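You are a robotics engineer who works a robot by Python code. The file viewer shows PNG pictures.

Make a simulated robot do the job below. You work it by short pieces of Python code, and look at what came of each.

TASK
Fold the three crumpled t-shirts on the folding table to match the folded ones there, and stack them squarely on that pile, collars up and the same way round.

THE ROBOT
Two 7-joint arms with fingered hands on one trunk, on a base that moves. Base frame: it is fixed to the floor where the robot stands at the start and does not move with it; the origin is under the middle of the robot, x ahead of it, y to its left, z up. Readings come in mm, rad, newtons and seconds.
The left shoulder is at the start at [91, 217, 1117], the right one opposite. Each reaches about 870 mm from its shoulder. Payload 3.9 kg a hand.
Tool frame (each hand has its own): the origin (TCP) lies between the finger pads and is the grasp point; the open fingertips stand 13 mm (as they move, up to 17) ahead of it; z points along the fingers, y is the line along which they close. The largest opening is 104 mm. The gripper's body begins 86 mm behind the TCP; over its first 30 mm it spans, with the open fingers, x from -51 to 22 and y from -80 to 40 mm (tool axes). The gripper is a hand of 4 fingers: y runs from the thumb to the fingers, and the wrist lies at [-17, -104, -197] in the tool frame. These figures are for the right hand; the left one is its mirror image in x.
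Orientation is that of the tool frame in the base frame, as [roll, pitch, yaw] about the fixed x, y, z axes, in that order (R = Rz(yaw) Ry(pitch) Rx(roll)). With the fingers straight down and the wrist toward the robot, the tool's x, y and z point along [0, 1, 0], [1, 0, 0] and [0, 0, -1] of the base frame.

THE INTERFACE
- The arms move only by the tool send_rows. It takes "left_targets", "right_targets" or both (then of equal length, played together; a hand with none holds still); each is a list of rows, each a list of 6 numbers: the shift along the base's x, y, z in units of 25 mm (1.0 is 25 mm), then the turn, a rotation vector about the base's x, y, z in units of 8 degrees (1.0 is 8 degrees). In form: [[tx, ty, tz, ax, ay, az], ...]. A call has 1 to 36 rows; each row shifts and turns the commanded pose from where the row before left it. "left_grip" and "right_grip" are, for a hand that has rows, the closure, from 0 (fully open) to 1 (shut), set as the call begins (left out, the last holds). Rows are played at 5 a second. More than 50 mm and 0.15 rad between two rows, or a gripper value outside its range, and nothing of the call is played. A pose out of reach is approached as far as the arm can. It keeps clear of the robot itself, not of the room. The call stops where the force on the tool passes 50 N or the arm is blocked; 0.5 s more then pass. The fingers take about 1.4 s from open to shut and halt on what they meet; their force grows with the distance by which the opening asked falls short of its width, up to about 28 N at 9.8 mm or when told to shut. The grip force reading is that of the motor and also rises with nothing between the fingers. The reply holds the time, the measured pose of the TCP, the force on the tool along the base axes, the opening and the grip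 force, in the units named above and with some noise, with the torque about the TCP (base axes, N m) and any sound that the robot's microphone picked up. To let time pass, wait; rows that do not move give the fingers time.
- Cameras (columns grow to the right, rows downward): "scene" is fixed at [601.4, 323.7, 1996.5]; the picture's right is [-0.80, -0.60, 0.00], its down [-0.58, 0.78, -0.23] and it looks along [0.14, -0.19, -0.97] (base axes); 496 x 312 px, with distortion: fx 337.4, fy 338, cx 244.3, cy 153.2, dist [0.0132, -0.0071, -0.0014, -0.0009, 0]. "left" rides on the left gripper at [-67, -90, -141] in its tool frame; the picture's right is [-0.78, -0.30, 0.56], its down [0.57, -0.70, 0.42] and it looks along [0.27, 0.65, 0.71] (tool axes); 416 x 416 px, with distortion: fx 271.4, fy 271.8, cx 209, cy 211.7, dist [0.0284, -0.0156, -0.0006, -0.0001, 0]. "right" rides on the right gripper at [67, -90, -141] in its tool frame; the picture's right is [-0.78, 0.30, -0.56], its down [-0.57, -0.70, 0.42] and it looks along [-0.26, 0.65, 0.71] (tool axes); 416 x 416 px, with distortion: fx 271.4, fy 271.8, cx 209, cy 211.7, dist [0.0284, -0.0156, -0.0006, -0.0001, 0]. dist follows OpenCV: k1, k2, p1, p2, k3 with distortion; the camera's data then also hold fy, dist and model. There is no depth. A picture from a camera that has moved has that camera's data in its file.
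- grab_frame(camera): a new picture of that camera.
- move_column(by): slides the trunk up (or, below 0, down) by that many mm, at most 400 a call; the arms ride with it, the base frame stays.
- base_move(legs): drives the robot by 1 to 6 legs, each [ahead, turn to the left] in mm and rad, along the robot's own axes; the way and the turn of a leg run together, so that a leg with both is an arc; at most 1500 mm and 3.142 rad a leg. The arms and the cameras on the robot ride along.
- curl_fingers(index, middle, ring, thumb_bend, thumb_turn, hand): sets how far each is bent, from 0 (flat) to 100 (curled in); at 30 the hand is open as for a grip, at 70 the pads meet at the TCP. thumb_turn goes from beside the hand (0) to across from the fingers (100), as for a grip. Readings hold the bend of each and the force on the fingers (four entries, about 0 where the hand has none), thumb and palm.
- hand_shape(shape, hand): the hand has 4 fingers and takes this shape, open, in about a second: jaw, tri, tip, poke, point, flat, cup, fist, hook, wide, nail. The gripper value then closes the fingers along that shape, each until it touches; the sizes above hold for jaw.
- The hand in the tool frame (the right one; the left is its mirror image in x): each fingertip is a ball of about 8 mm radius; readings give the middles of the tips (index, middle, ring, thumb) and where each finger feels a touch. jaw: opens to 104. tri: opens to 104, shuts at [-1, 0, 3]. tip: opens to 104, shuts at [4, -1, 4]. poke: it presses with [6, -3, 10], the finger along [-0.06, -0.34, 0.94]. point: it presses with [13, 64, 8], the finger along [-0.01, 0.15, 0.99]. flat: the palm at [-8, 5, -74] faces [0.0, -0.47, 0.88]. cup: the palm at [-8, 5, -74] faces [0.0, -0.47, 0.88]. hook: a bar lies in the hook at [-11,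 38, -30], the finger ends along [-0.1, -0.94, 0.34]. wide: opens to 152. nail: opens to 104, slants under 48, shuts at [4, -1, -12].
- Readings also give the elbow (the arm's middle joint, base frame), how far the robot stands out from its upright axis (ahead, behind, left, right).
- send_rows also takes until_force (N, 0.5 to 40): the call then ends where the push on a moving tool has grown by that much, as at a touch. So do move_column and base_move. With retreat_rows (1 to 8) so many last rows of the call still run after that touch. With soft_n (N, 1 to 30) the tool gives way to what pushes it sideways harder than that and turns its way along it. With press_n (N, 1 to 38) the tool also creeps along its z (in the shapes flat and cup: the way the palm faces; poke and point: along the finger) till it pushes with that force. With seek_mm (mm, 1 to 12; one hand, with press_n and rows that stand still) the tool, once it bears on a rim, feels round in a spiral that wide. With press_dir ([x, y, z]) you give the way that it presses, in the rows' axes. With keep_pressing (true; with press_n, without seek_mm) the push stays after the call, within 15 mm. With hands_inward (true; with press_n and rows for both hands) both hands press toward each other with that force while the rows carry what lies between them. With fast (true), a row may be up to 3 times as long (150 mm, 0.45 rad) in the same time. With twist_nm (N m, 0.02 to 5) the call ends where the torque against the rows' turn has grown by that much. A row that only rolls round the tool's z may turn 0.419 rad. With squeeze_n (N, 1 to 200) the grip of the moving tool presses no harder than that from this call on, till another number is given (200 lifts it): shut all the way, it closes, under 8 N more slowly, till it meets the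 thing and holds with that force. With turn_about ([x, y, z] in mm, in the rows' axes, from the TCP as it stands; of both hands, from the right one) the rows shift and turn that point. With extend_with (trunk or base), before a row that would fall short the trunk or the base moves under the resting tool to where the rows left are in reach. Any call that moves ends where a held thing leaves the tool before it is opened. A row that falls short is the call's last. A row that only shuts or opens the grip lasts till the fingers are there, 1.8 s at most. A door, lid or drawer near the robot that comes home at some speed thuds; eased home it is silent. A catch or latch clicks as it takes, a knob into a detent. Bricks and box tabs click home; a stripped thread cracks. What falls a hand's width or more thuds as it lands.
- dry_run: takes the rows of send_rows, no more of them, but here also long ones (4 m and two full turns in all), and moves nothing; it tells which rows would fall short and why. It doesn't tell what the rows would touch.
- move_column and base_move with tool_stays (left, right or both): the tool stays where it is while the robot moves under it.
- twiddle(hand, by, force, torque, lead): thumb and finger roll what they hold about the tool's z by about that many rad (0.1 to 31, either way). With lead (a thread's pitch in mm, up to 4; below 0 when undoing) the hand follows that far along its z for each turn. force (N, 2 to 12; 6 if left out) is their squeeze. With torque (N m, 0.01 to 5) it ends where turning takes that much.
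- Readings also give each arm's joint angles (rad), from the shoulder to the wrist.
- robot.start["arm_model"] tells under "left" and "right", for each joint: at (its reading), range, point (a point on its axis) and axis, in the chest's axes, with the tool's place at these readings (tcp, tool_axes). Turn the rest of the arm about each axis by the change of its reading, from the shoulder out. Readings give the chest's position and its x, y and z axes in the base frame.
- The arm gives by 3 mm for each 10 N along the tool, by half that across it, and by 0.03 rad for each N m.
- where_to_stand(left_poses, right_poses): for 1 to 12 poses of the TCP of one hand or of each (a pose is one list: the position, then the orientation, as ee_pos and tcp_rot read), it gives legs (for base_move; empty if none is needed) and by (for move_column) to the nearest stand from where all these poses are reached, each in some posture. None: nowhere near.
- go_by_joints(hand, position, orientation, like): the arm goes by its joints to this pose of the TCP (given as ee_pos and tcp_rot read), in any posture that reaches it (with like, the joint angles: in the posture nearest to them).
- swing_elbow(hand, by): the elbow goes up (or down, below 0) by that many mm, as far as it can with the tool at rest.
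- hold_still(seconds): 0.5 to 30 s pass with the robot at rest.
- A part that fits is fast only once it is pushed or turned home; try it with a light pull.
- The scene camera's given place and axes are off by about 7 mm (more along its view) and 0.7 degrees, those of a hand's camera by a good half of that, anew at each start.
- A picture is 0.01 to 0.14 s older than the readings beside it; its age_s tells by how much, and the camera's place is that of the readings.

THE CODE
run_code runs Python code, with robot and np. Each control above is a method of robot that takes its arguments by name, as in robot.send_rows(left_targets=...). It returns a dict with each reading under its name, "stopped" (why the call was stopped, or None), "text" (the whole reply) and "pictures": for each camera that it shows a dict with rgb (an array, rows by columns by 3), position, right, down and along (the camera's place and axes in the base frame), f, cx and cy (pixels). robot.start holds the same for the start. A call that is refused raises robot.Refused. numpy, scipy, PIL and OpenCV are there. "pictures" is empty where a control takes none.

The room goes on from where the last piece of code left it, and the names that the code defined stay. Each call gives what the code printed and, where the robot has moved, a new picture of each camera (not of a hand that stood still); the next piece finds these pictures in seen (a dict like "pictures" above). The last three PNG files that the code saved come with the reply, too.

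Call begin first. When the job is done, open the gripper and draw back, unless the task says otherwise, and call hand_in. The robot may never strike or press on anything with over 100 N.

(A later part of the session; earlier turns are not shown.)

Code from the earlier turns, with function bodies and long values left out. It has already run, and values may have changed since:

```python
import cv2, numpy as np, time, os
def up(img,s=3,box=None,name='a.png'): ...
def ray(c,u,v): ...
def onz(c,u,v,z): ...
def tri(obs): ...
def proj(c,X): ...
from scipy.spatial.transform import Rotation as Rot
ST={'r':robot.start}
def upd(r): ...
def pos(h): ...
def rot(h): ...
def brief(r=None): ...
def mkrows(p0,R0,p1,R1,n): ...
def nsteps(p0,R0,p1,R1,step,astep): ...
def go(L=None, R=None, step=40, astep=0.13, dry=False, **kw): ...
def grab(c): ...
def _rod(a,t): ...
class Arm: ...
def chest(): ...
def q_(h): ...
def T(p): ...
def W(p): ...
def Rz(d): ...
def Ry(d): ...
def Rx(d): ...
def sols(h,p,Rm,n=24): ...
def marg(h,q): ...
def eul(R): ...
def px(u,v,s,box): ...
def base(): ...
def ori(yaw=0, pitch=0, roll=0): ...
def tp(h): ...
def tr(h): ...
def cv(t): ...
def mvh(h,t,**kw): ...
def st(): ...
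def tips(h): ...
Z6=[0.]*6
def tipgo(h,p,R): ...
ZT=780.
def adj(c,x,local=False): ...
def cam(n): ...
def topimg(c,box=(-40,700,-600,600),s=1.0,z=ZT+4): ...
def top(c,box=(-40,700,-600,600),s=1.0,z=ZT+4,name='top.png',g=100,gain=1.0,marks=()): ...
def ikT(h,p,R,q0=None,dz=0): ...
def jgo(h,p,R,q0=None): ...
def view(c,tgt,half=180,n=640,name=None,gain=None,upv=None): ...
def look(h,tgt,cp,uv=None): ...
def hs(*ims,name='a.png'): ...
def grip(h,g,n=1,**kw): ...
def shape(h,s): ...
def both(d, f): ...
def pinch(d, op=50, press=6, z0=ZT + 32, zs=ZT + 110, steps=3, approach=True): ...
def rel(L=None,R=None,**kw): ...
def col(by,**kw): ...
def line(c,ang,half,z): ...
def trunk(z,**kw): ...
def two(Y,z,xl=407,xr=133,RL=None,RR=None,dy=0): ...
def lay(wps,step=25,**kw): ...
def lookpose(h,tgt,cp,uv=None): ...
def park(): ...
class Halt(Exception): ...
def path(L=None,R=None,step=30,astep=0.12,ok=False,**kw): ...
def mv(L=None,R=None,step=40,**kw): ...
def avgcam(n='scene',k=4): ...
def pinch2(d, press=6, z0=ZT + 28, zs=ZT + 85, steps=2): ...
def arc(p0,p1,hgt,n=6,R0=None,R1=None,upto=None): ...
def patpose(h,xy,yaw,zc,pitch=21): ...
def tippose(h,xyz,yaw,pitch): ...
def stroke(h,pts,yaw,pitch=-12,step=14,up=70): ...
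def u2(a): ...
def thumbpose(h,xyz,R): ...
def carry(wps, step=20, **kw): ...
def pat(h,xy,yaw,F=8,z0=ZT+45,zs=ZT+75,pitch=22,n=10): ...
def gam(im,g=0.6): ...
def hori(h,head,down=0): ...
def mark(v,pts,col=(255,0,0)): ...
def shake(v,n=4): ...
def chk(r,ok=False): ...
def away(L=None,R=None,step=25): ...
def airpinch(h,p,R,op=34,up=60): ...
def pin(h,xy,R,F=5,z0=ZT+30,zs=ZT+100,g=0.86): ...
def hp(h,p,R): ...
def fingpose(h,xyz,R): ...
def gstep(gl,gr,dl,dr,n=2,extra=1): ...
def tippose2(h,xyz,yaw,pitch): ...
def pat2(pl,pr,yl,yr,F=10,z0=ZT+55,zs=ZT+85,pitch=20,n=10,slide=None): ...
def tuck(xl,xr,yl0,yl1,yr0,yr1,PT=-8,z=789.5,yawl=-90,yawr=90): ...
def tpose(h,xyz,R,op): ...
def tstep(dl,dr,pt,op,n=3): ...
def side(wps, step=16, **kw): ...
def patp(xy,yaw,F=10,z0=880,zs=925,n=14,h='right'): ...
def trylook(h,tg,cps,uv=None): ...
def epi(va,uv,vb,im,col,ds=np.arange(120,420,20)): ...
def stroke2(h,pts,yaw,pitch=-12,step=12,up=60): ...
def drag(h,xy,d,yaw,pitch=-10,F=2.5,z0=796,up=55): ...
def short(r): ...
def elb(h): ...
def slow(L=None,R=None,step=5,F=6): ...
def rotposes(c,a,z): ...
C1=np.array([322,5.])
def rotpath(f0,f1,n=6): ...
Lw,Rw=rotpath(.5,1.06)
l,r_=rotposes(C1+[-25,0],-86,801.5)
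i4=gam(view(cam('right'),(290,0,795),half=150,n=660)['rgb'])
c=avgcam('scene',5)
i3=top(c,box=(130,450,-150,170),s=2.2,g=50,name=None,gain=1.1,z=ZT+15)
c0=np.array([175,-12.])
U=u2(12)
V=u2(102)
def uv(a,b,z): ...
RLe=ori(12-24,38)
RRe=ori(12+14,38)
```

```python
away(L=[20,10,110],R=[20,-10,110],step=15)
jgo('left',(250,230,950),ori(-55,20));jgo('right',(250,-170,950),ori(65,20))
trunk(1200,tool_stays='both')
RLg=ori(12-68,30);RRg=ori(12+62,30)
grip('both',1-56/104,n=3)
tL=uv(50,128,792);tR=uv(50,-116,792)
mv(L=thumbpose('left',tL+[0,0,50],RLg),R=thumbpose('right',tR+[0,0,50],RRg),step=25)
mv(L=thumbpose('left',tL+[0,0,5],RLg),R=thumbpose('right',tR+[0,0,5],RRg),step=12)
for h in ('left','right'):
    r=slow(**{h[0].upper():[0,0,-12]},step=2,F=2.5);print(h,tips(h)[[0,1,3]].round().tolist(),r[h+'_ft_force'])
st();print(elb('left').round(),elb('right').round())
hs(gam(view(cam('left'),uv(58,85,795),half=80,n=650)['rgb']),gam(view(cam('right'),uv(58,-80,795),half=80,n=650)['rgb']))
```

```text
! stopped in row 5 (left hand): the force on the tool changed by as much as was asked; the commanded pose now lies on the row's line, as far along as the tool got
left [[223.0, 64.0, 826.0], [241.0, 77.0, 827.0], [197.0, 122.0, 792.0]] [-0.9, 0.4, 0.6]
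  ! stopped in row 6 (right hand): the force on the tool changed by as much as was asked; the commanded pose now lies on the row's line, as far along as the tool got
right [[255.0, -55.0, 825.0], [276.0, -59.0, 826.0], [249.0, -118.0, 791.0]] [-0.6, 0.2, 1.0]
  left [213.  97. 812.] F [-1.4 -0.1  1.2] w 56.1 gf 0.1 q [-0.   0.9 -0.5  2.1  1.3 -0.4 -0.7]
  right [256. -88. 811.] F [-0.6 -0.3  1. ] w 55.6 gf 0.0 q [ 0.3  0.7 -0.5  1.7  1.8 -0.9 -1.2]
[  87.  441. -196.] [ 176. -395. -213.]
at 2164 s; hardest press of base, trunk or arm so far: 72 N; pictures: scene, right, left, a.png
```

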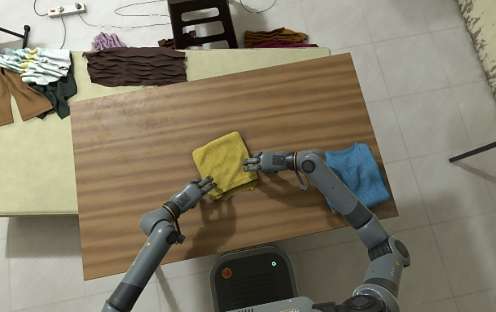

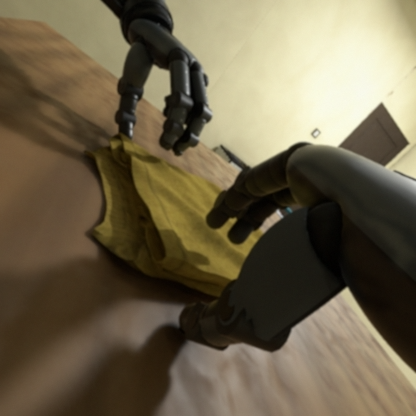

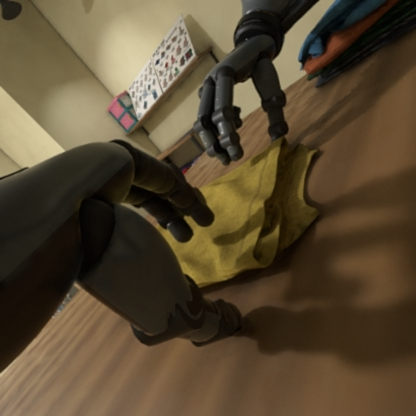

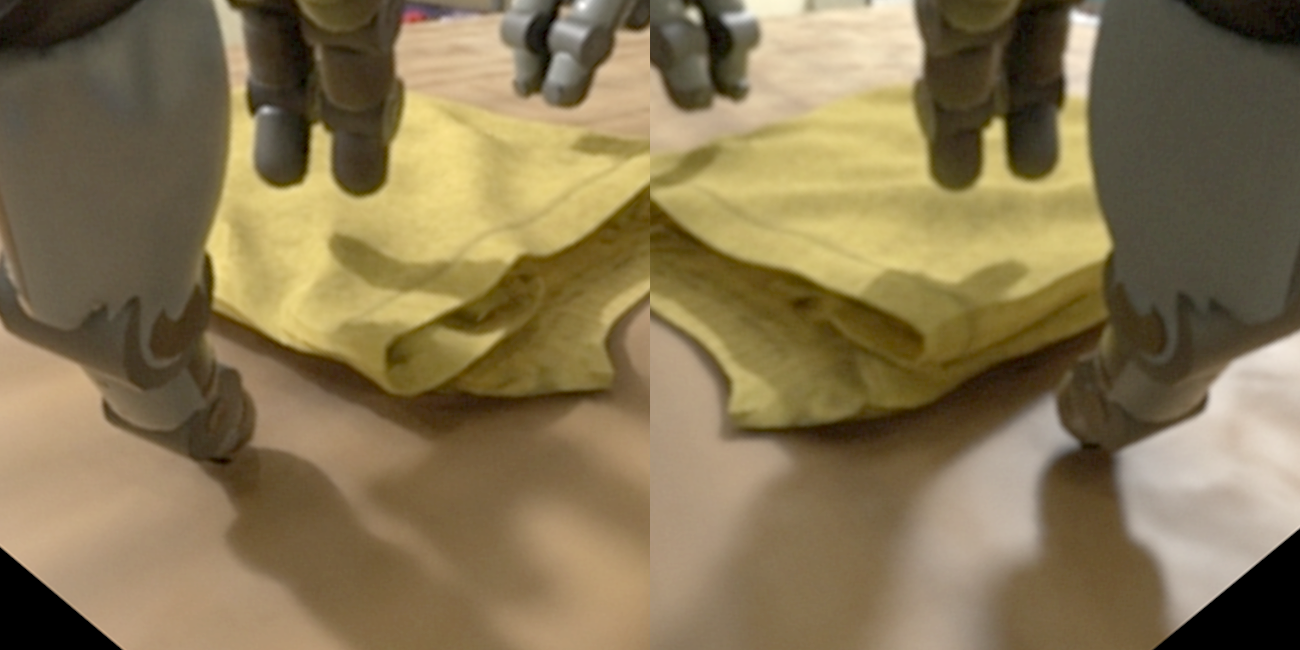

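```python
rel(L=[0,0,-1],R=[0,0,-1])
rel(L=np.r_[-48*V,0],R=np.r_[42*V,0],step=6);st()
hs(gam(view(cam('left'),uv(58,70,795),half=70,n=650)['rgb']),gam(view(cam('right'),uv(58,-65,795),half=70,n=650)['rgb']))
```

```text
left [223.  51. 812.] F [0.5 0.8 1.7] w 55.7 gf 0.1 q [ 0.   0.7 -0.6  2.   1.1 -0.5 -0.5]
  right [247. -48. 812.] F [ 0.8 -2.   2.4] w 57.3 gf 0.0 q [ 0.3  0.7 -0.6  1.8  1.7 -0.8 -1.1]
at 2167 s; hardest press of base, trunk or arm so far: 72 N; pictures: scene, right, left, a.png
```

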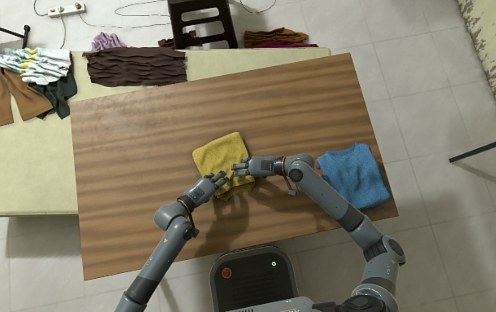

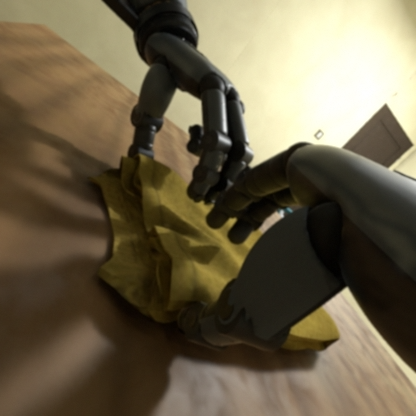

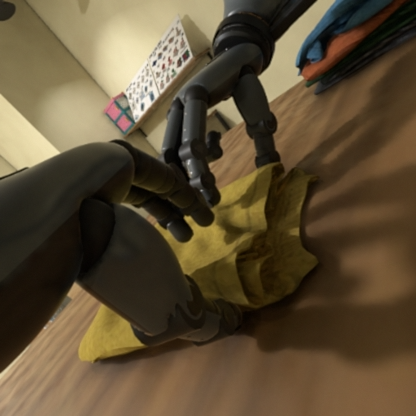

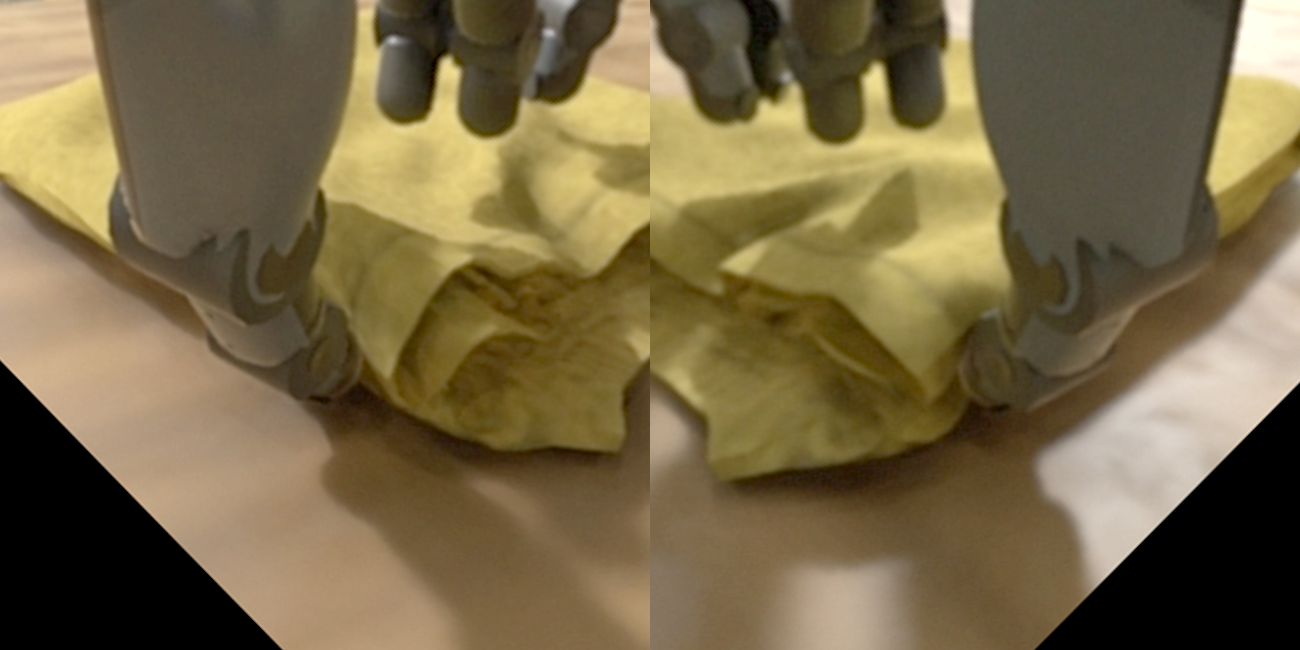

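```python
tl=tips('left')[3].copy();trr=tips('right')[3].copy();tl[2]=790.5;trr[2]=790
def tstep(dl,dr,pt,op):
    Ra=ori(-56,pt);Rb=ori(74,pt)
    r=mv(L=tpose('left',tl+dl,Ra,op),R=tpose('right',trr+dr,Rb,op),step=6,left_grip=1-op/104,right_grip=1-op/104,squeeze_n=14)
    print(r['left_width'],r['right_width'],r['left_ft_force'],r['right_ft_force'],tips('left')[[0,3]].round().tolist(),tips('right')[[0,3]].round().tolist())
dl=np.r_[u2(-56),0];dr=np.r_[u2(74),0]
tstep([0,0,1],[0,0,1],32,42)
tstep([0,0,1],[0,0,1],31,32)
tstep([0,0,0],[0,0,0],27,23)
tstep(5*dl,5*dr,24,12)
tstep(11*dl+[0,0,1],11*dr+[0,0,1],24,0)
grip('both',1,n=4);st()
slow(L=np.r_[8*V,40],R=np.r_[-8*V,40],step=4)
st();hs(gam(cam('left')['rgb']),gam(cam('right')['rgb']))
```

```text
37.3 37.5 [0.7, 0.5, 0.7] [0.0, -0.1, 1.0] [[224.0, 35.0, 818.0], [211.0, 73.0, 795.0]] [[245.0, -29.0, 819.0], [241.0, -70.0, 794.0]]
33.4 31.1 [0.2, -0.3, -0.4] [-0.3, 0.5, 0.1] [[224.0, 36.0, 817.0], [207.0, 77.0, 792.0]] [[239.0, -35.0, 816.0], [237.0, -76.0, 794.0]]
22.9 24.8 [-0.4, 0.0, -0.3] [-1.2, 0.8, 0.2] [[216.0, 46.0, 809.0], [210.0, 68.0, 801.0]] [[240.0, -42.0, 805.0], [239.0, -77.0, 790.0]]
15.7 12.6 [0.9, -0.6, 1.4] [-0.1, -1.0, 0.9] [[217.0, 46.0, 804.0], [211.0, 67.0, 796.0]] [[240.0, -47.0, 802.0], [241.0, -65.0, 797.0]]
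10.4 8.9 [0.7, 0.3, 2.5] [0.6, 1.0, 3.8] [[217.0, 46.0, 800.0], [211.0, 67.0, 794.0]] [[239.0, -48.0, 797.0], [240.0, -68.0, 791.0]]
  left [215.  62. 799.] F [ 1.2 -0.4  2.5] w 10.2 gf 14.0 q [ 0.   0.7 -0.6  2.   0.9 -0.6 -0.4]
  right [243. -62. 796.] F [0.9 1.5 2.9] w 7.5 gf 14.0 q [ 0.3  0.7 -0.6  1.8  1.6 -0.8 -1. ]
  left [213.  69. 836.] F [ 0.6 -2.9  0.3] w 10.1 gf 13.6 q [ 0.   0.8 -0.5  2.1  0.9 -0.6 -0.3]
  right [246. -70. 837.] F [-0.2  3.1 -0.4] w 6.5 gf 13.7 q [ 0.3  0.8 -0.6  1.9  1.6 -0.8 -0.9]
at 2175 s; hardest press of base, trunk or arm so far: 72 N; pictures: scene, right, left, a.png
```

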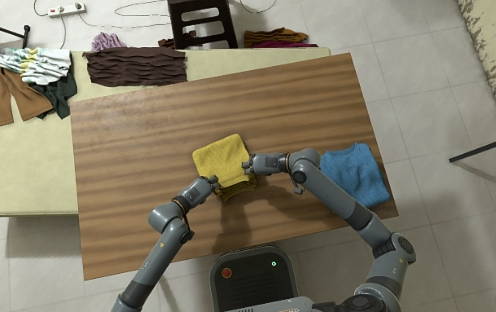

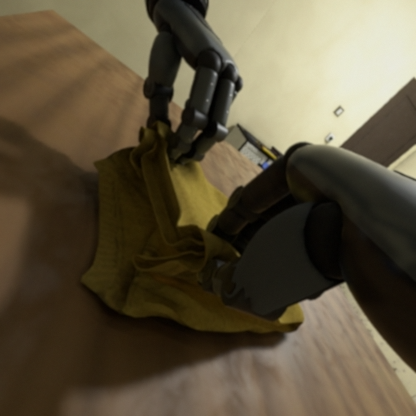

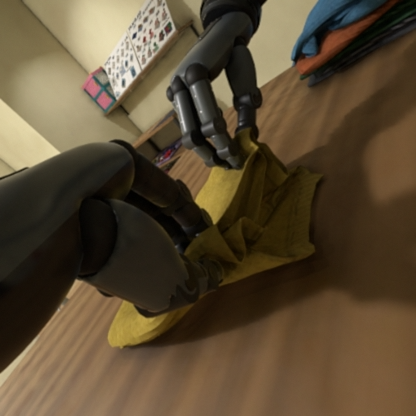

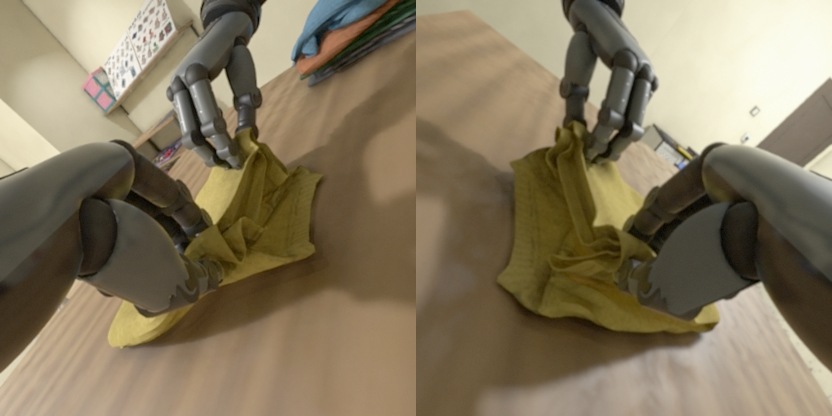

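```python
slow(L=np.r_[-2*V,12],R=np.r_[2*V,12],step=3)
hs(gam(view(avgcam('left',3),tp('right')+[0,0,-25],half=70,n=700)['rgb'],.6),gam(view(avgcam('right',3),tp('right')+[0,0,-25],half=70,n=700)['rgb'],.6));st()
```

```text
left [215.  68. 848.] F [ 0.5 -1.9 -0.7] w 10.1 gf 14.1 q [ 0.   0.8 -0.5  2.2  0.9 -0.6 -0.3]
  right [246. -70. 847.] F [-0.5  1.9 -0.4] w 6.4 gf 13.9 q [ 0.3  0.8 -0.6  1.9  1.5 -0.8 -0.8]
at 2177 s; hardest press of base, trunk or arm so far: 72 N; pictures: scene, right, left, a.png
```

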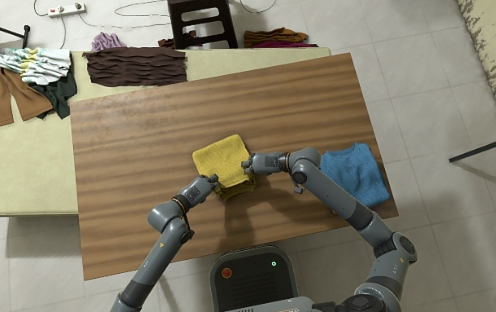

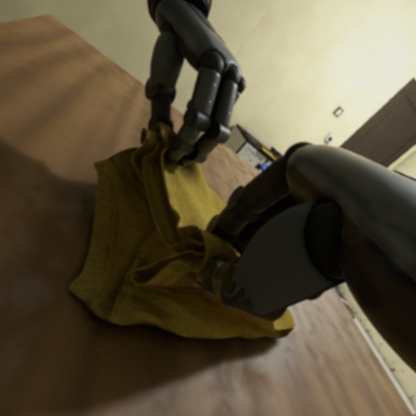

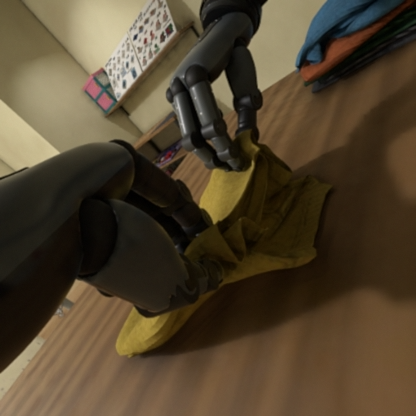

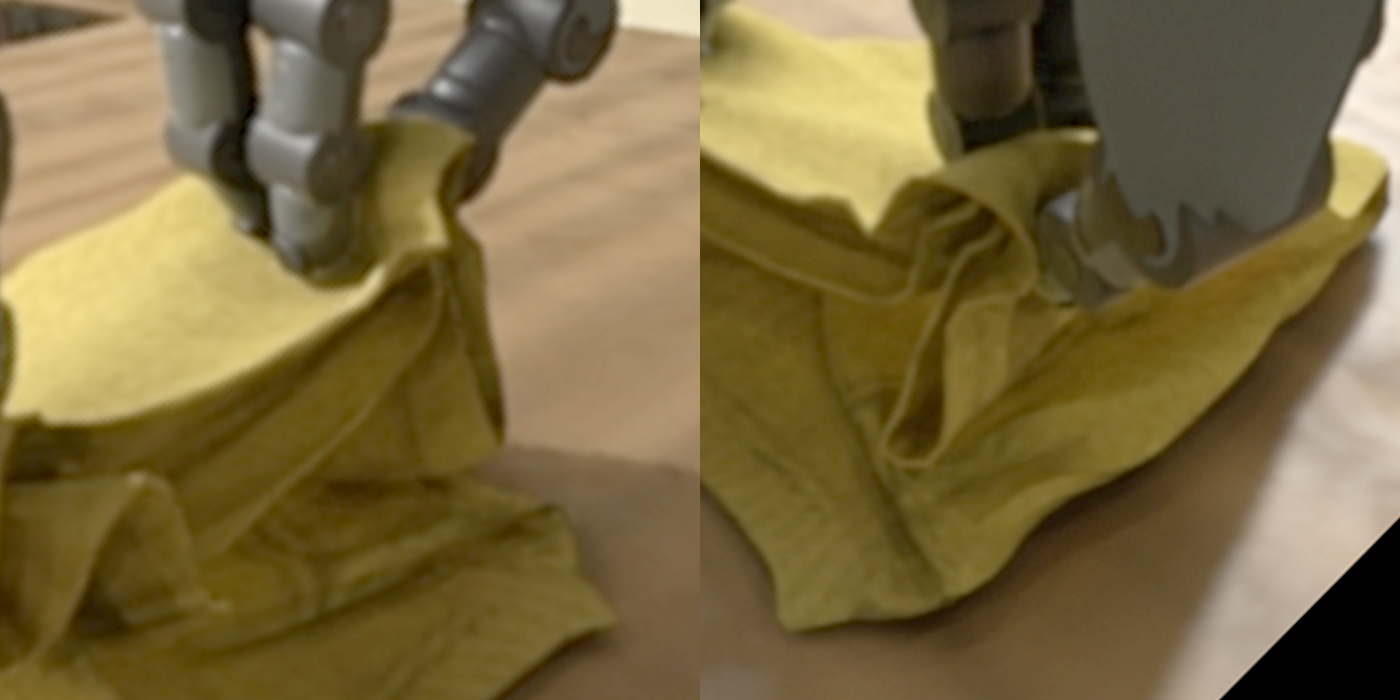

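```python
slow(L=np.r_[-8*V,-18],R=np.r_[-6*V,-40],step=4)
r=upd(robot.send_rows(right_targets=[Z6]*4,right_grip=1-40/104));short(r)
slow(R=np.r_[-42*V+8*U,14],step=5)
hs(gam(view(avgcam('left',2),uv(58,-75,795),half=80,n=650)['rgb'],.6),gam(view(avgcam('right',2),uv(58,-75,795),half=80,n=650)['rgb'],.6));st()
c=avgcam('scene',3);top(c,box=(130,450,-150,170),s=2.2,g=50,name='top2.png',gain=1.1,z=ZT+15);
```

```text
left [216.  59. 830.] F [0.2 0.5 0.8] w 10.1 gf 13.9 q [ 0.   0.7 -0.6  2.1  0.9 -0.6 -0.3]
  right [ 264. -115.  823.] F [ 0.1 -0.  -0.5] w 39.4 gf 0.1 q [ 0.3  0.8 -0.5  1.7  1.7 -0.9 -1. ]
at 2183 s; hardest press of base, trunk or arm so far: 72 N; pictures: scene, right, left, a.png, top2.png
```

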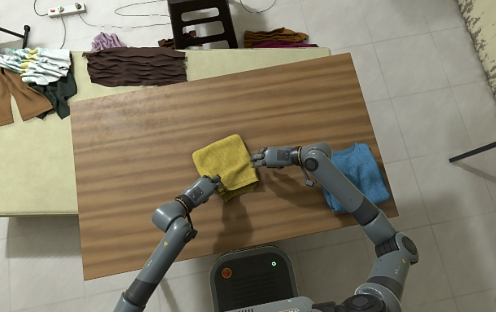

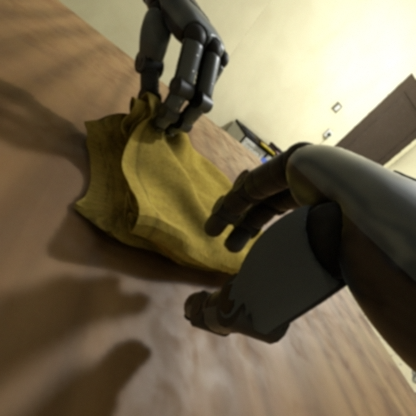

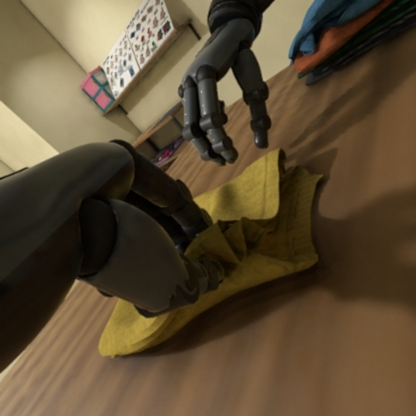

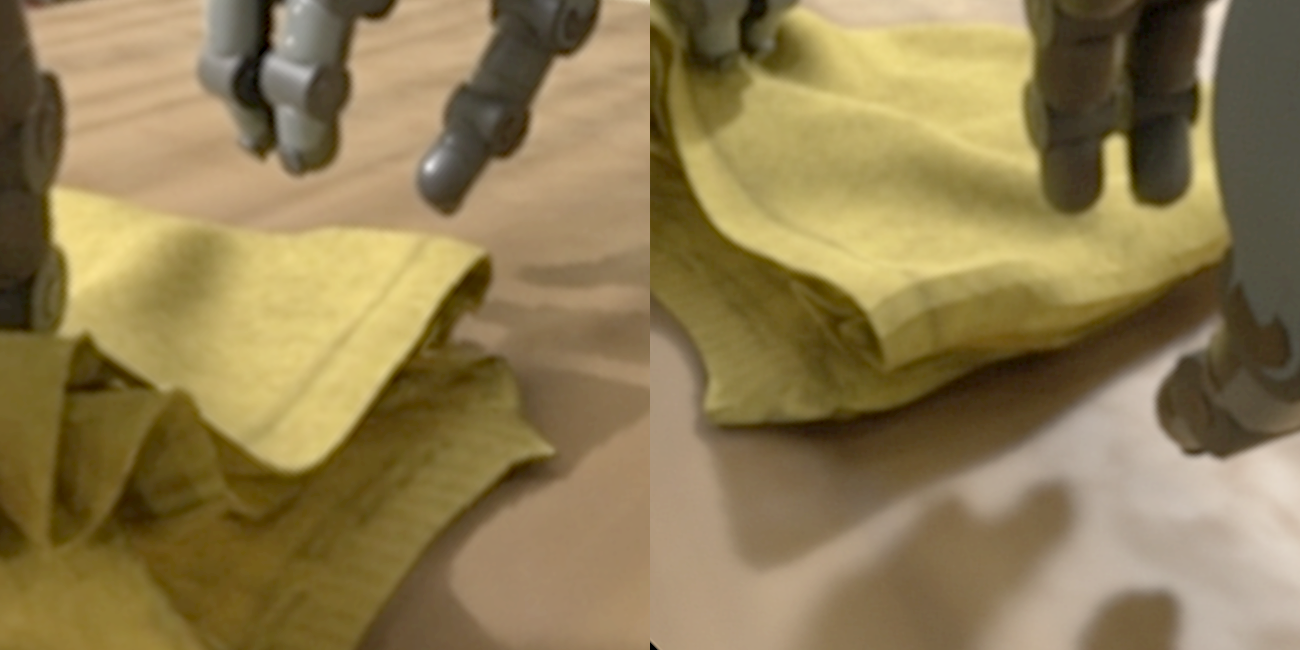

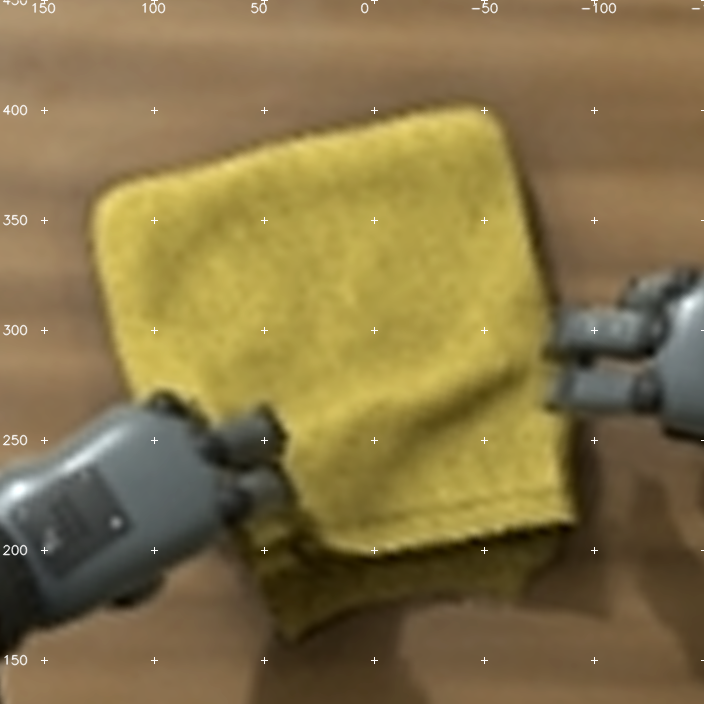

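```python
Rb=ori(72,31)
grip('right',1-52/104,n=3)
mv(R=thumbpose('right',(250,-116,797),Rb),step=10)
r=slow(R=[0,0,-12],step=2,F=2.5);rel(R=[0,0,-1.5]);print(tips('right')[3].round(1),ST['r']['right_ft_force'])
rel(R=[-7,50,0],step=5);print(tips('right')[3].round(1),ST['r']['right_ft_force'])
hs(gam(view(avgcam('left',2),uv(58,-70,795),half=70,n=650)['rgb'],.6),gam(view(avgcam('right',2),uv(58,-70,795),half=70,n=650)['rgb'],.6));st()
```

```text
! stopped in row 6 (right hand): the force on the tool changed by as much as was asked; the commanded pose now lies on the row's line, as far along as the tool got
[ 249.2 -116.2  791. ] [-0.4, 0.4, 2.4]
[242.4 -68.2 791.6] [-0.9, -1.7, 5.0]
  left [215.  59. 830.] F [-0.1  0.4 -0.5] w 10.1 gf 14.0 q [ 0.   0.7 -0.6  2.1  0.9 -0.6 -0.3]
  right [252. -41. 812.] F [ 0.5 -1.9  5. ] w 53.1 gf 0.1 q [ 0.3  0.7 -0.6  1.8  1.6 -0.8 -1. ]
at 2190 s; hardest press of base, trunk or arm so far: 72 N; pictures: scene, right, a.png
```

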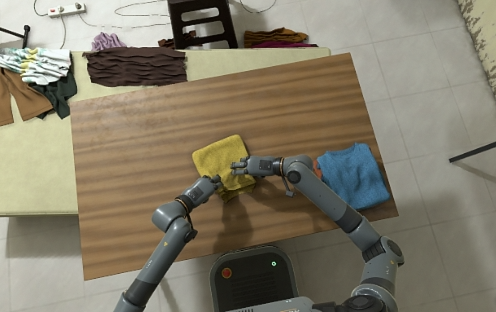

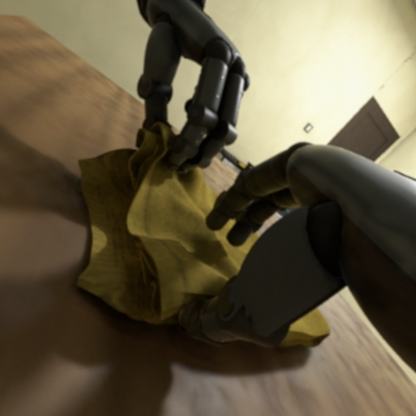

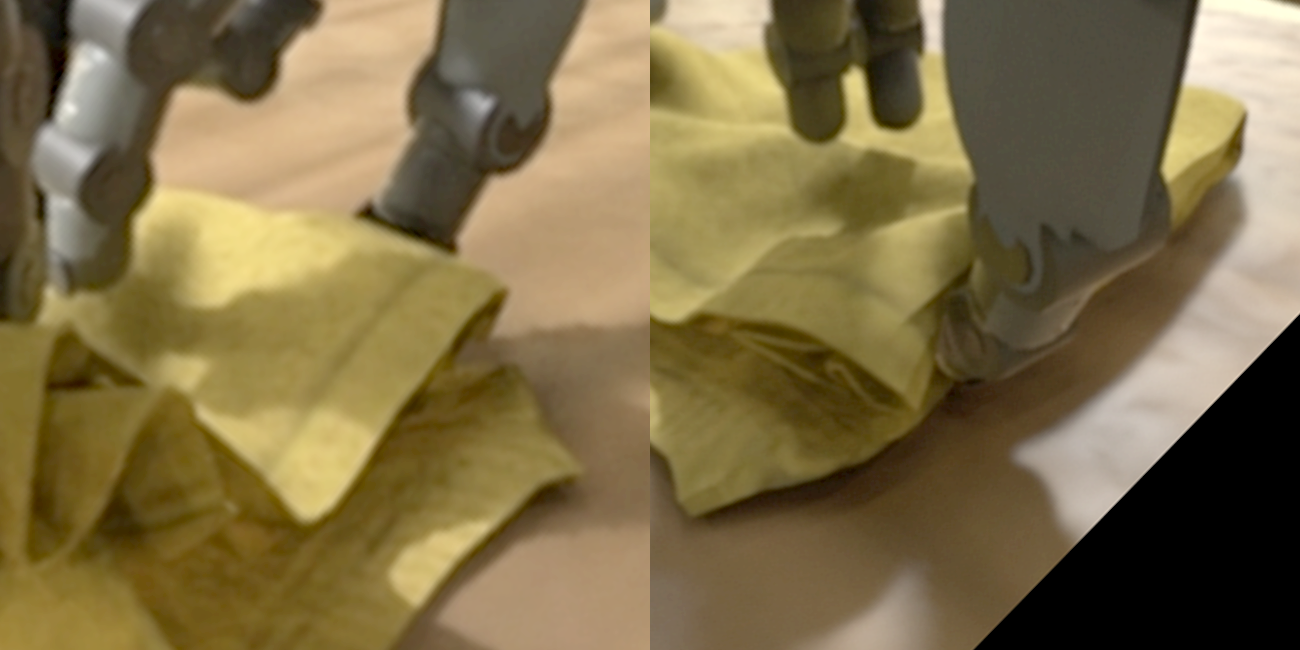

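```python
rel(R=[5,-35,1],step=6)
slow(L=np.r_[12*U+0*V,45],step=4)
ia=gam(view(avgcam('right',2),uv(58,-60,800),half=80,n=560)['rgb'],.6)
mv(L=(tp('left')+np.r_[8*U-4*V,10],ori(-56,45)),step=4,astep=.05)
ib=gam(view(avgcam('right',2),uv(58,-60,800),half=80,n=560)['rgb'],.6);hs(ia,ib);st()
```

```text
left [235.  61. 887.] F [ 0.1  0.3 -0.7] w 10.1 gf 14.2 q [-0.   0.8 -0.4  2.1  1.6 -0.3 -0.9]
  right [256. -74. 810.] F [-1.   0.5  3.4] w 51.8 gf 0.0 q [ 0.3  0.7 -0.5  1.7  1.7 -0.8 -1.1]
at 2197 s; hardest press of base, trunk or arm so far: 72 N; pictures: scene, right, left, a.png
```

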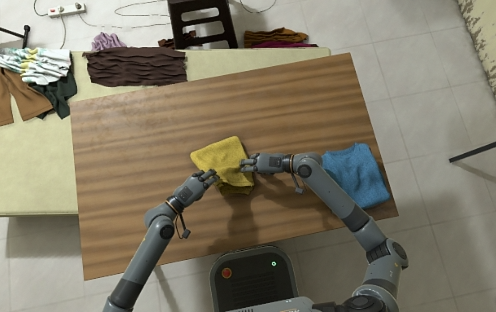

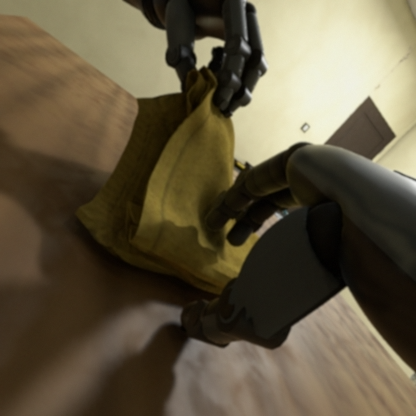

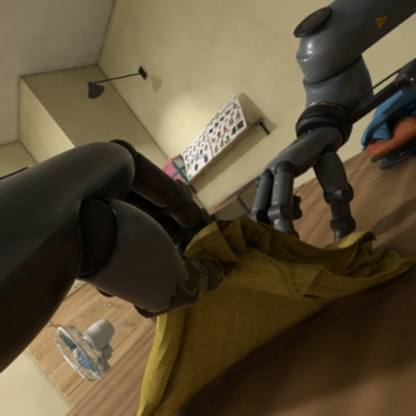

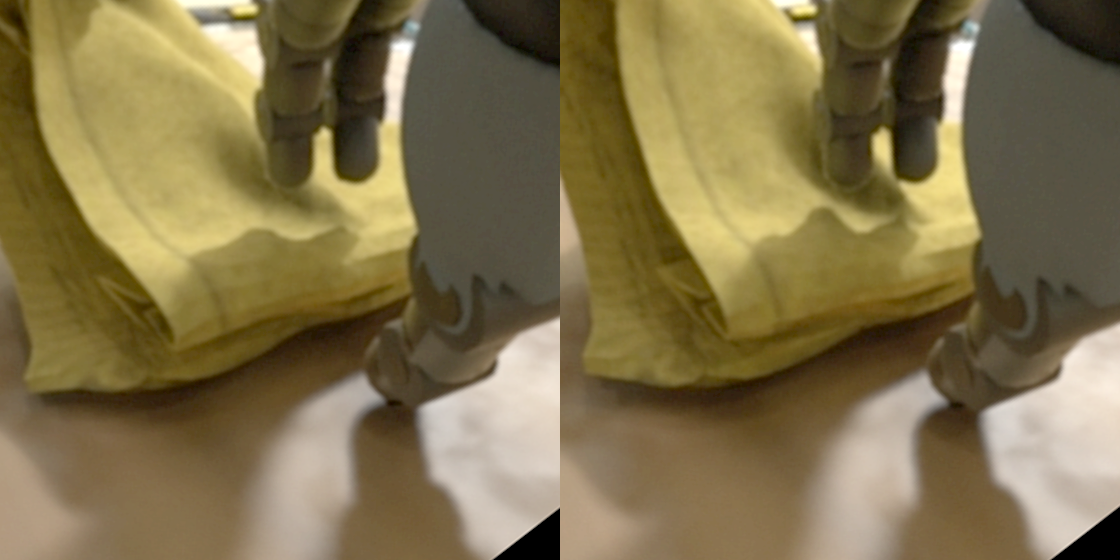

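```python
t0=tips('right')[3].copy();t0[2]=789.5
Rb=ori(72,36)
mv(R=tpose('right',t0+[10,0,2],Rb,56),right_grip=1-56/104,step=4,astep=.04);grip('right',1-56/104,n=2)
r=slow(R=[0,0,-8],step=2,F=2);print(tips('right')[3].round(1),ST['r']['right_ft_force'])
rel(R=[-4,30,0],step=5);ia=gam(view(avgcam('right',2),uv(66,-62,800),half=70,n=560)['rgb'],.6)
rel(R=[-2,14,0],step=5);print(tips('right')[3].round(1),ST['r']['right_ft_force'])
ib=gam(view(avgcam('right',2),uv(66,-62,800),half=70,n=560)['rgb'],.6);hs(ia,ib);st()
```

```text
! stopped in row 2 (right hand): the force on the tool changed by as much as was asked; the commanded pose now lies on the row's line, as far along as the tool got
[ 256.5 -105.4  791.7] [0.1, -0.3, 1.2]
[249.2 -59.4 789.8] [0.1, 0.2, 0.7]
  left [235.  61. 887.] F [ 0.2  0.3 -0.4] w 10.1 gf 13.8 q [-0.   0.8 -0.4  2.1  1.6 -0.3 -0.9]
  right [258. -32. 814.] F [-0.1  0.2  0.7] w 56.3 gf 0.1 q [ 0.3  0.6 -0.5  1.7  1.7 -0.8 -1.2]
at 2203 s; hardest press of base, trunk or arm so far: 72 N; pictures: scene, right, a.png
```

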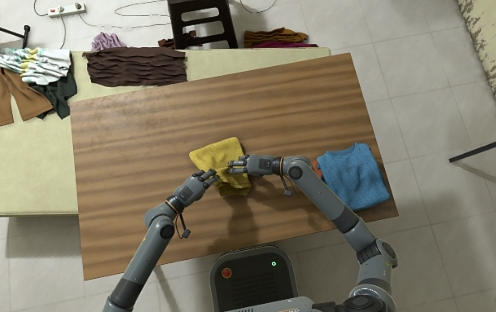

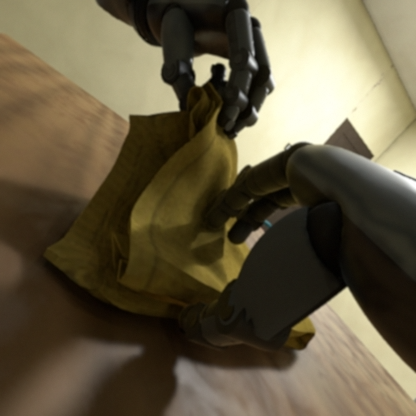

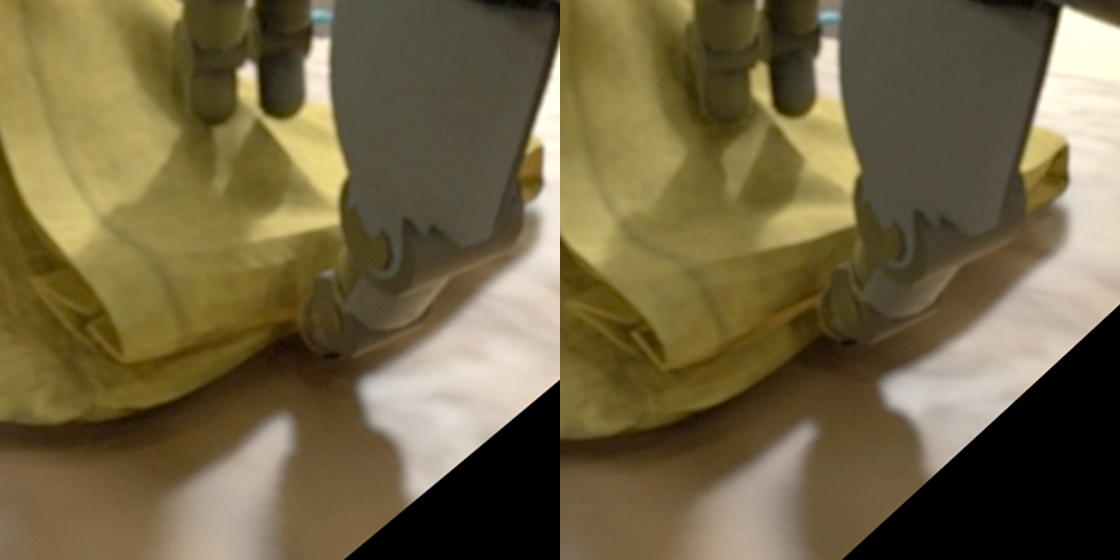

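```python
mv(L=([226,58,850],ori(-56,32)),step=4,astep=.05)
t0=tips('right')[3].copy();t0[2]=789
def rstep(d,pt,op,yaw=72):
    mv(R=tpose('right',t0+d,ori(yaw,pt),op),right_grip=1-op/104,step=3,astep=.04,squeeze_n=14);r=grip('right',1-op/104,n=1)
    print(r['right_width'],r['right_ft_force'],tips('right')[[0,1,3]].round().tolist())
rstep([1,-6,-1],30,44);rstep([1,-6,-1],24,36);ia=gam(view(avgcam('right',2),uv(66,-55,800),half=60,n=560)['rgb'],.6)
rstep([1,-6,-1],15,28);ib=gam(view(avgcam('right',2),uv(66,-55,800),half=60,n=560)['rgb'],.6);hs(ia,ib)
```

```text
43.4 [-0.1, 0.3, 2.8] [[259.0, -13.0, 820.0], [278.0, -20.0, 820.0], [252.0, -67.0, 791.0]]
24.2 [-0.3, 0.2, 0.4] [[256.0, -22.0, 805.0], [274.0, -27.0, 806.0], [253.0, -58.0, 791.0]]
27.7 [0.4, 1.1, 4.3] [[256.0, -21.0, 801.0], [275.0, -27.0, 801.0], [251.0, -66.0, 790.0]]
at 2211 s; hardest press of base, trunk or arm so far: 72 N; pictures: scene, right, left, a.png
```

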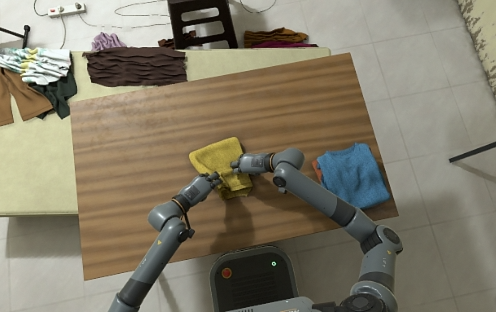

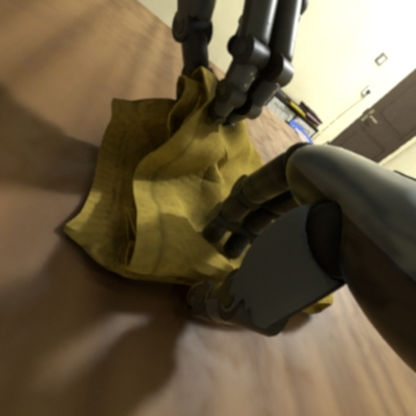

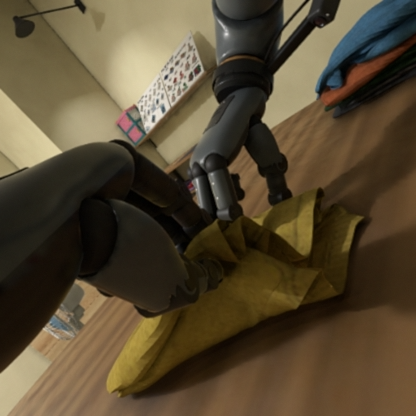

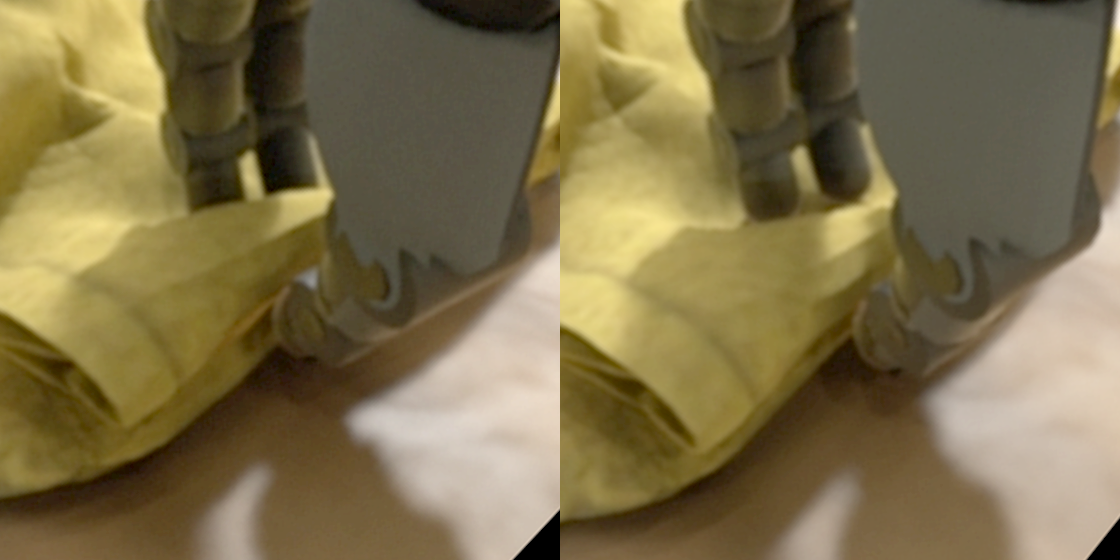

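```python
d72=np.r_[u2(72),0];b=np.array([1,-6,-1.])
rstep(b+10*d72,19,19);ia=gam(view(avgcam('right',2),uv(66,-50,800),half=60,n=500)['rgb'],.6)
rstep(b+19*d72,25,10)
rstep(b+26*d72+[0,0,1],28,0);grip('right',1,n=3);ib=gam(view(avgcam('right',2),uv(66,-50,800),half=60,n=500)['rgb'],.6)
slow(R=np.r_[-26*V,48],L=np.r_[6*V,0],step=4)
ic=gam(view(avgcam('right',2),tp('right')+[0,0,-20],half=70,n=500)['rgb'],.6);hs(ia,ib,ic);st()
```

```text
13.3 [0.7, 0.0, 4.6] [[256.0, -24.0, 797.0], [274.0, -31.0, 797.0], [255.0, -52.0, 791.0]]
10.0 [-0.9, -0.6, 4.7] [[255.0, -23.0, 798.0], [273.0, -30.0, 798.0], [255.0, -46.0, 790.0]]
8.5 [-1.0, -1.1, 2.8] [[257.0, -21.0, 797.0], [275.0, -28.0, 798.0], [260.0, -41.0, 791.0]]
  left [225.  64. 850.] F [0.5 0.9 0.6] w 10.0 gf 13.9 q [ 0.   0.8 -0.5  2.1  1.1 -0.4 -0.5]
  right [265. -61. 842.] F [-0.1  0.3 -0.1] w 8.3 gf 14.2 q [ 0.3  0.7 -0.6  1.8  1.6 -0.8 -0.9]
at 2220 s; hardest press of base, trunk or arm so far: 72 N; pictures: scene, right, left, a.png
```

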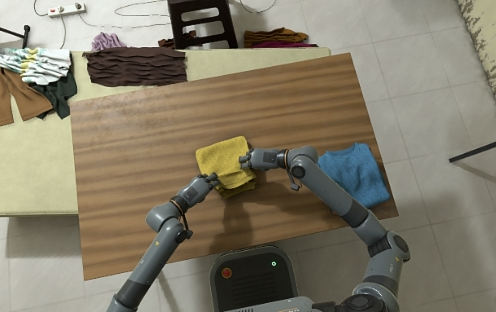

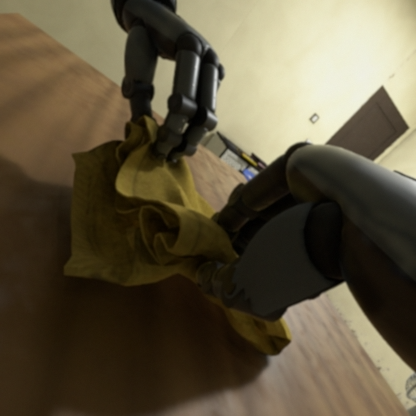

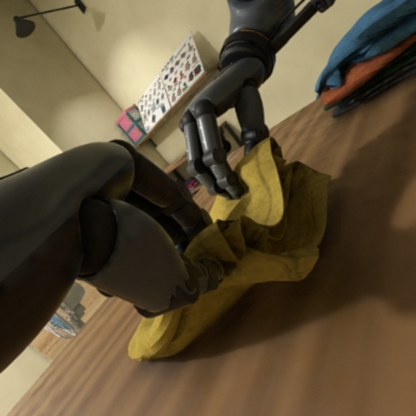

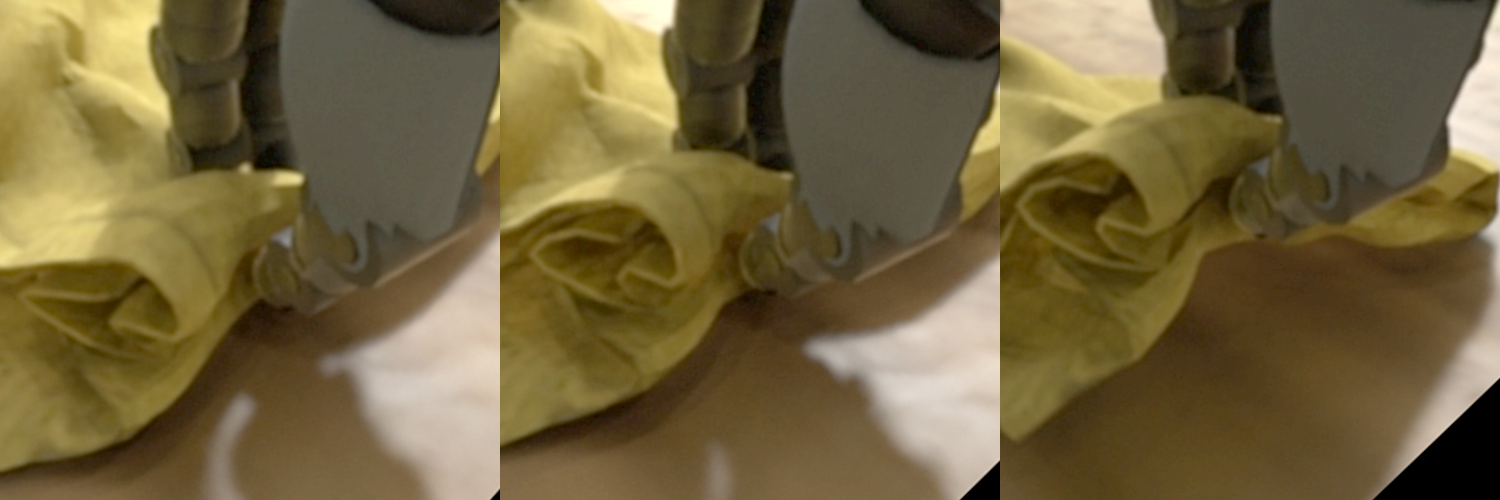

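```python
slow(L=np.r_[4*V,0],R=np.r_[-4*V,6],step=2,F=2.5);st()
pl,pr=tp('left'),tp('right');hd=(pl-pr)/2;hd[2]=0;cc=(pl+pr)/2
RL0,RR0=tr('left'),tr('right');RL1=hori('left',12-78,28);RR1=hori('right',12+78,28)
def sl(Ra,Rb,f): return Rot.from_rotvec((Rb*Ra.inv()).as_rotvec()*f)*Ra
print(np.degrees((RL1*RL0.inv()).magnitude()),np.degrees((RR1*RR0.inv()).magnitude()),hd)
Lw=[];Rw=[]
for du,z,f in ((18,885,.25),(50,920,.55),(90,950,.85),(110,985,1)):
    c=np.r_[cc[:2]+du*U,z];Lw.append((c+hd,sl(RL0,RL1,f)));Rw.append((c-hd,sl(RR0,RR1,f)))
path(L=Lw,R=Rw,step=20,dry=True)
path(L=Lw,R=Rw,step=7,astep=.06);st()
hs(gam(cam('left')['rgb'],.6),gam(cam('right')['rgb'],.6))
```

```text
left [224.  67. 849.] F [-0.4 -0.6  0.4] w 10.0 gf 14.2 q [ 0.   0.8 -0.5  2.1  1.1 -0.4 -0.5]
  right [267. -64. 847.] F [-0.3  0.7  0.2] w 8.3 gf 13.8 q [ 0.3  0.7 -0.5  1.8  1.6 -0.8 -0.9]
87.5933639047328 83.48700997524344 [-21.84068379  65.24790825   0.        ]
15 ['every row is in reach']
  left [331.  90. 986.] F [ 0.2 -0.4 -0.2] w 10.0 gf 14.1 q [ 0.1  0.2 -0.3  2.1  0.3 -0.9  1.2]
  right [373. -42. 984.] F [ 0.1  1.3 -0.3] w 8.0 gf 13.9 q [ 0.5  0.6 -0.5  1.8  1.1 -0.7  1. ]
at 2228 s; hardest press of base, trunk or arm so far: 72 N; pictures: scene, right, left, a.png
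```

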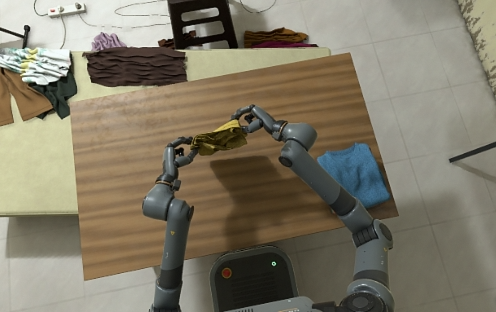

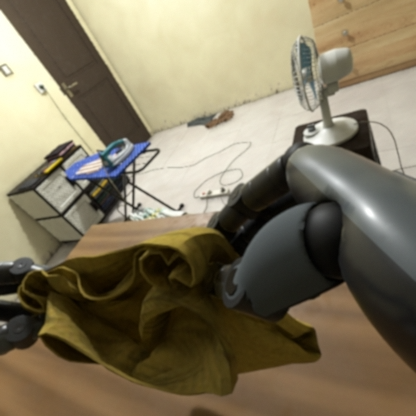

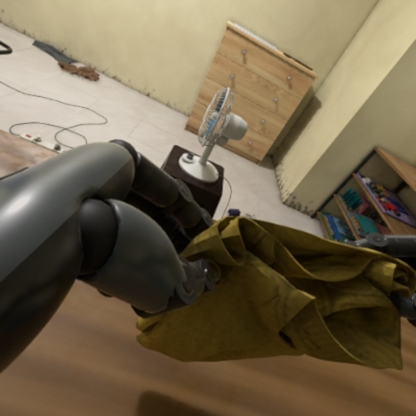

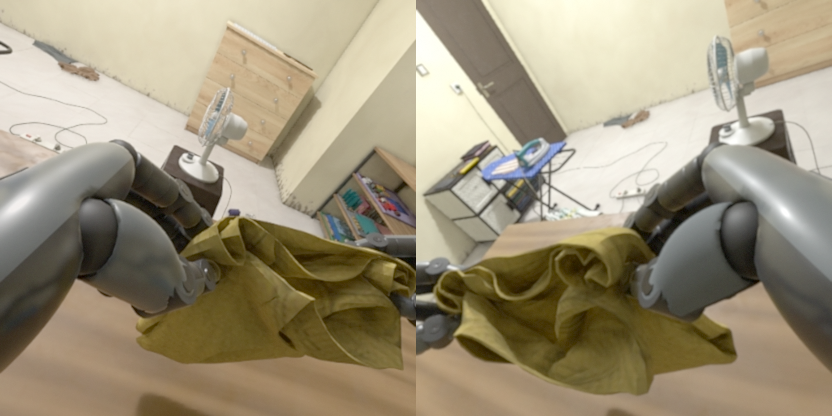

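```python
def hw(wps,**kw):
    Lw=[];Rw=[]
    for cx,cy,z,a,t in wps:
        c=np.array([cx,cy,z],float);M=Rz(a);Tt=Ry(t)
        Lw.append((c+M.apply(hd),Tt*M*RL1));Rw.append((c-M.apply(hd),Tt*M*RR1))
    return path(L=Lw,R=Rw,**kw)
w1=[(235,60,975,-12,0),(215,60,945,-12,0)];w2=[(222,60,922,-12,4),(262,60,888,-12,10),(310,60,852,-12,14),(345,60,830,-12,16),(358,60,822,-12,16)]
hw(w1+w2,step=20,dry=True)
hw(w1,step=9);upd(robot.hold_still(seconds=.8));hw(w2,step=7);st()
c=avgcam('scene',3);top(c,box=(130,480,-120,230),s=2.0,g=50,name='top2.png',gain=1.1,z=ZT+20)
hs(gam(cam('left')['rgb'],.6),gam(cam('right')['rgb'],.6))
```

```text
22 ['every row is in reach']
  left [352. 127. 822.] F [ 0.3 -0.2 -0.2] w 9.7 gf 14.2 q [ 0.2  0.4 -0.2  1.6  0.9 -0.8  0.9]
  right [367.  -8. 822.] F [-0.   0.5 -0.8] w 7.9 gf 13.5 q [ 0.4  0.3 -0.6  1.5  0.7 -0.7  1.2]
at 2241 s; hardest press of base, trunk or arm so far: 72 N; pictures: scene, right, left, top2.png, a.png
```

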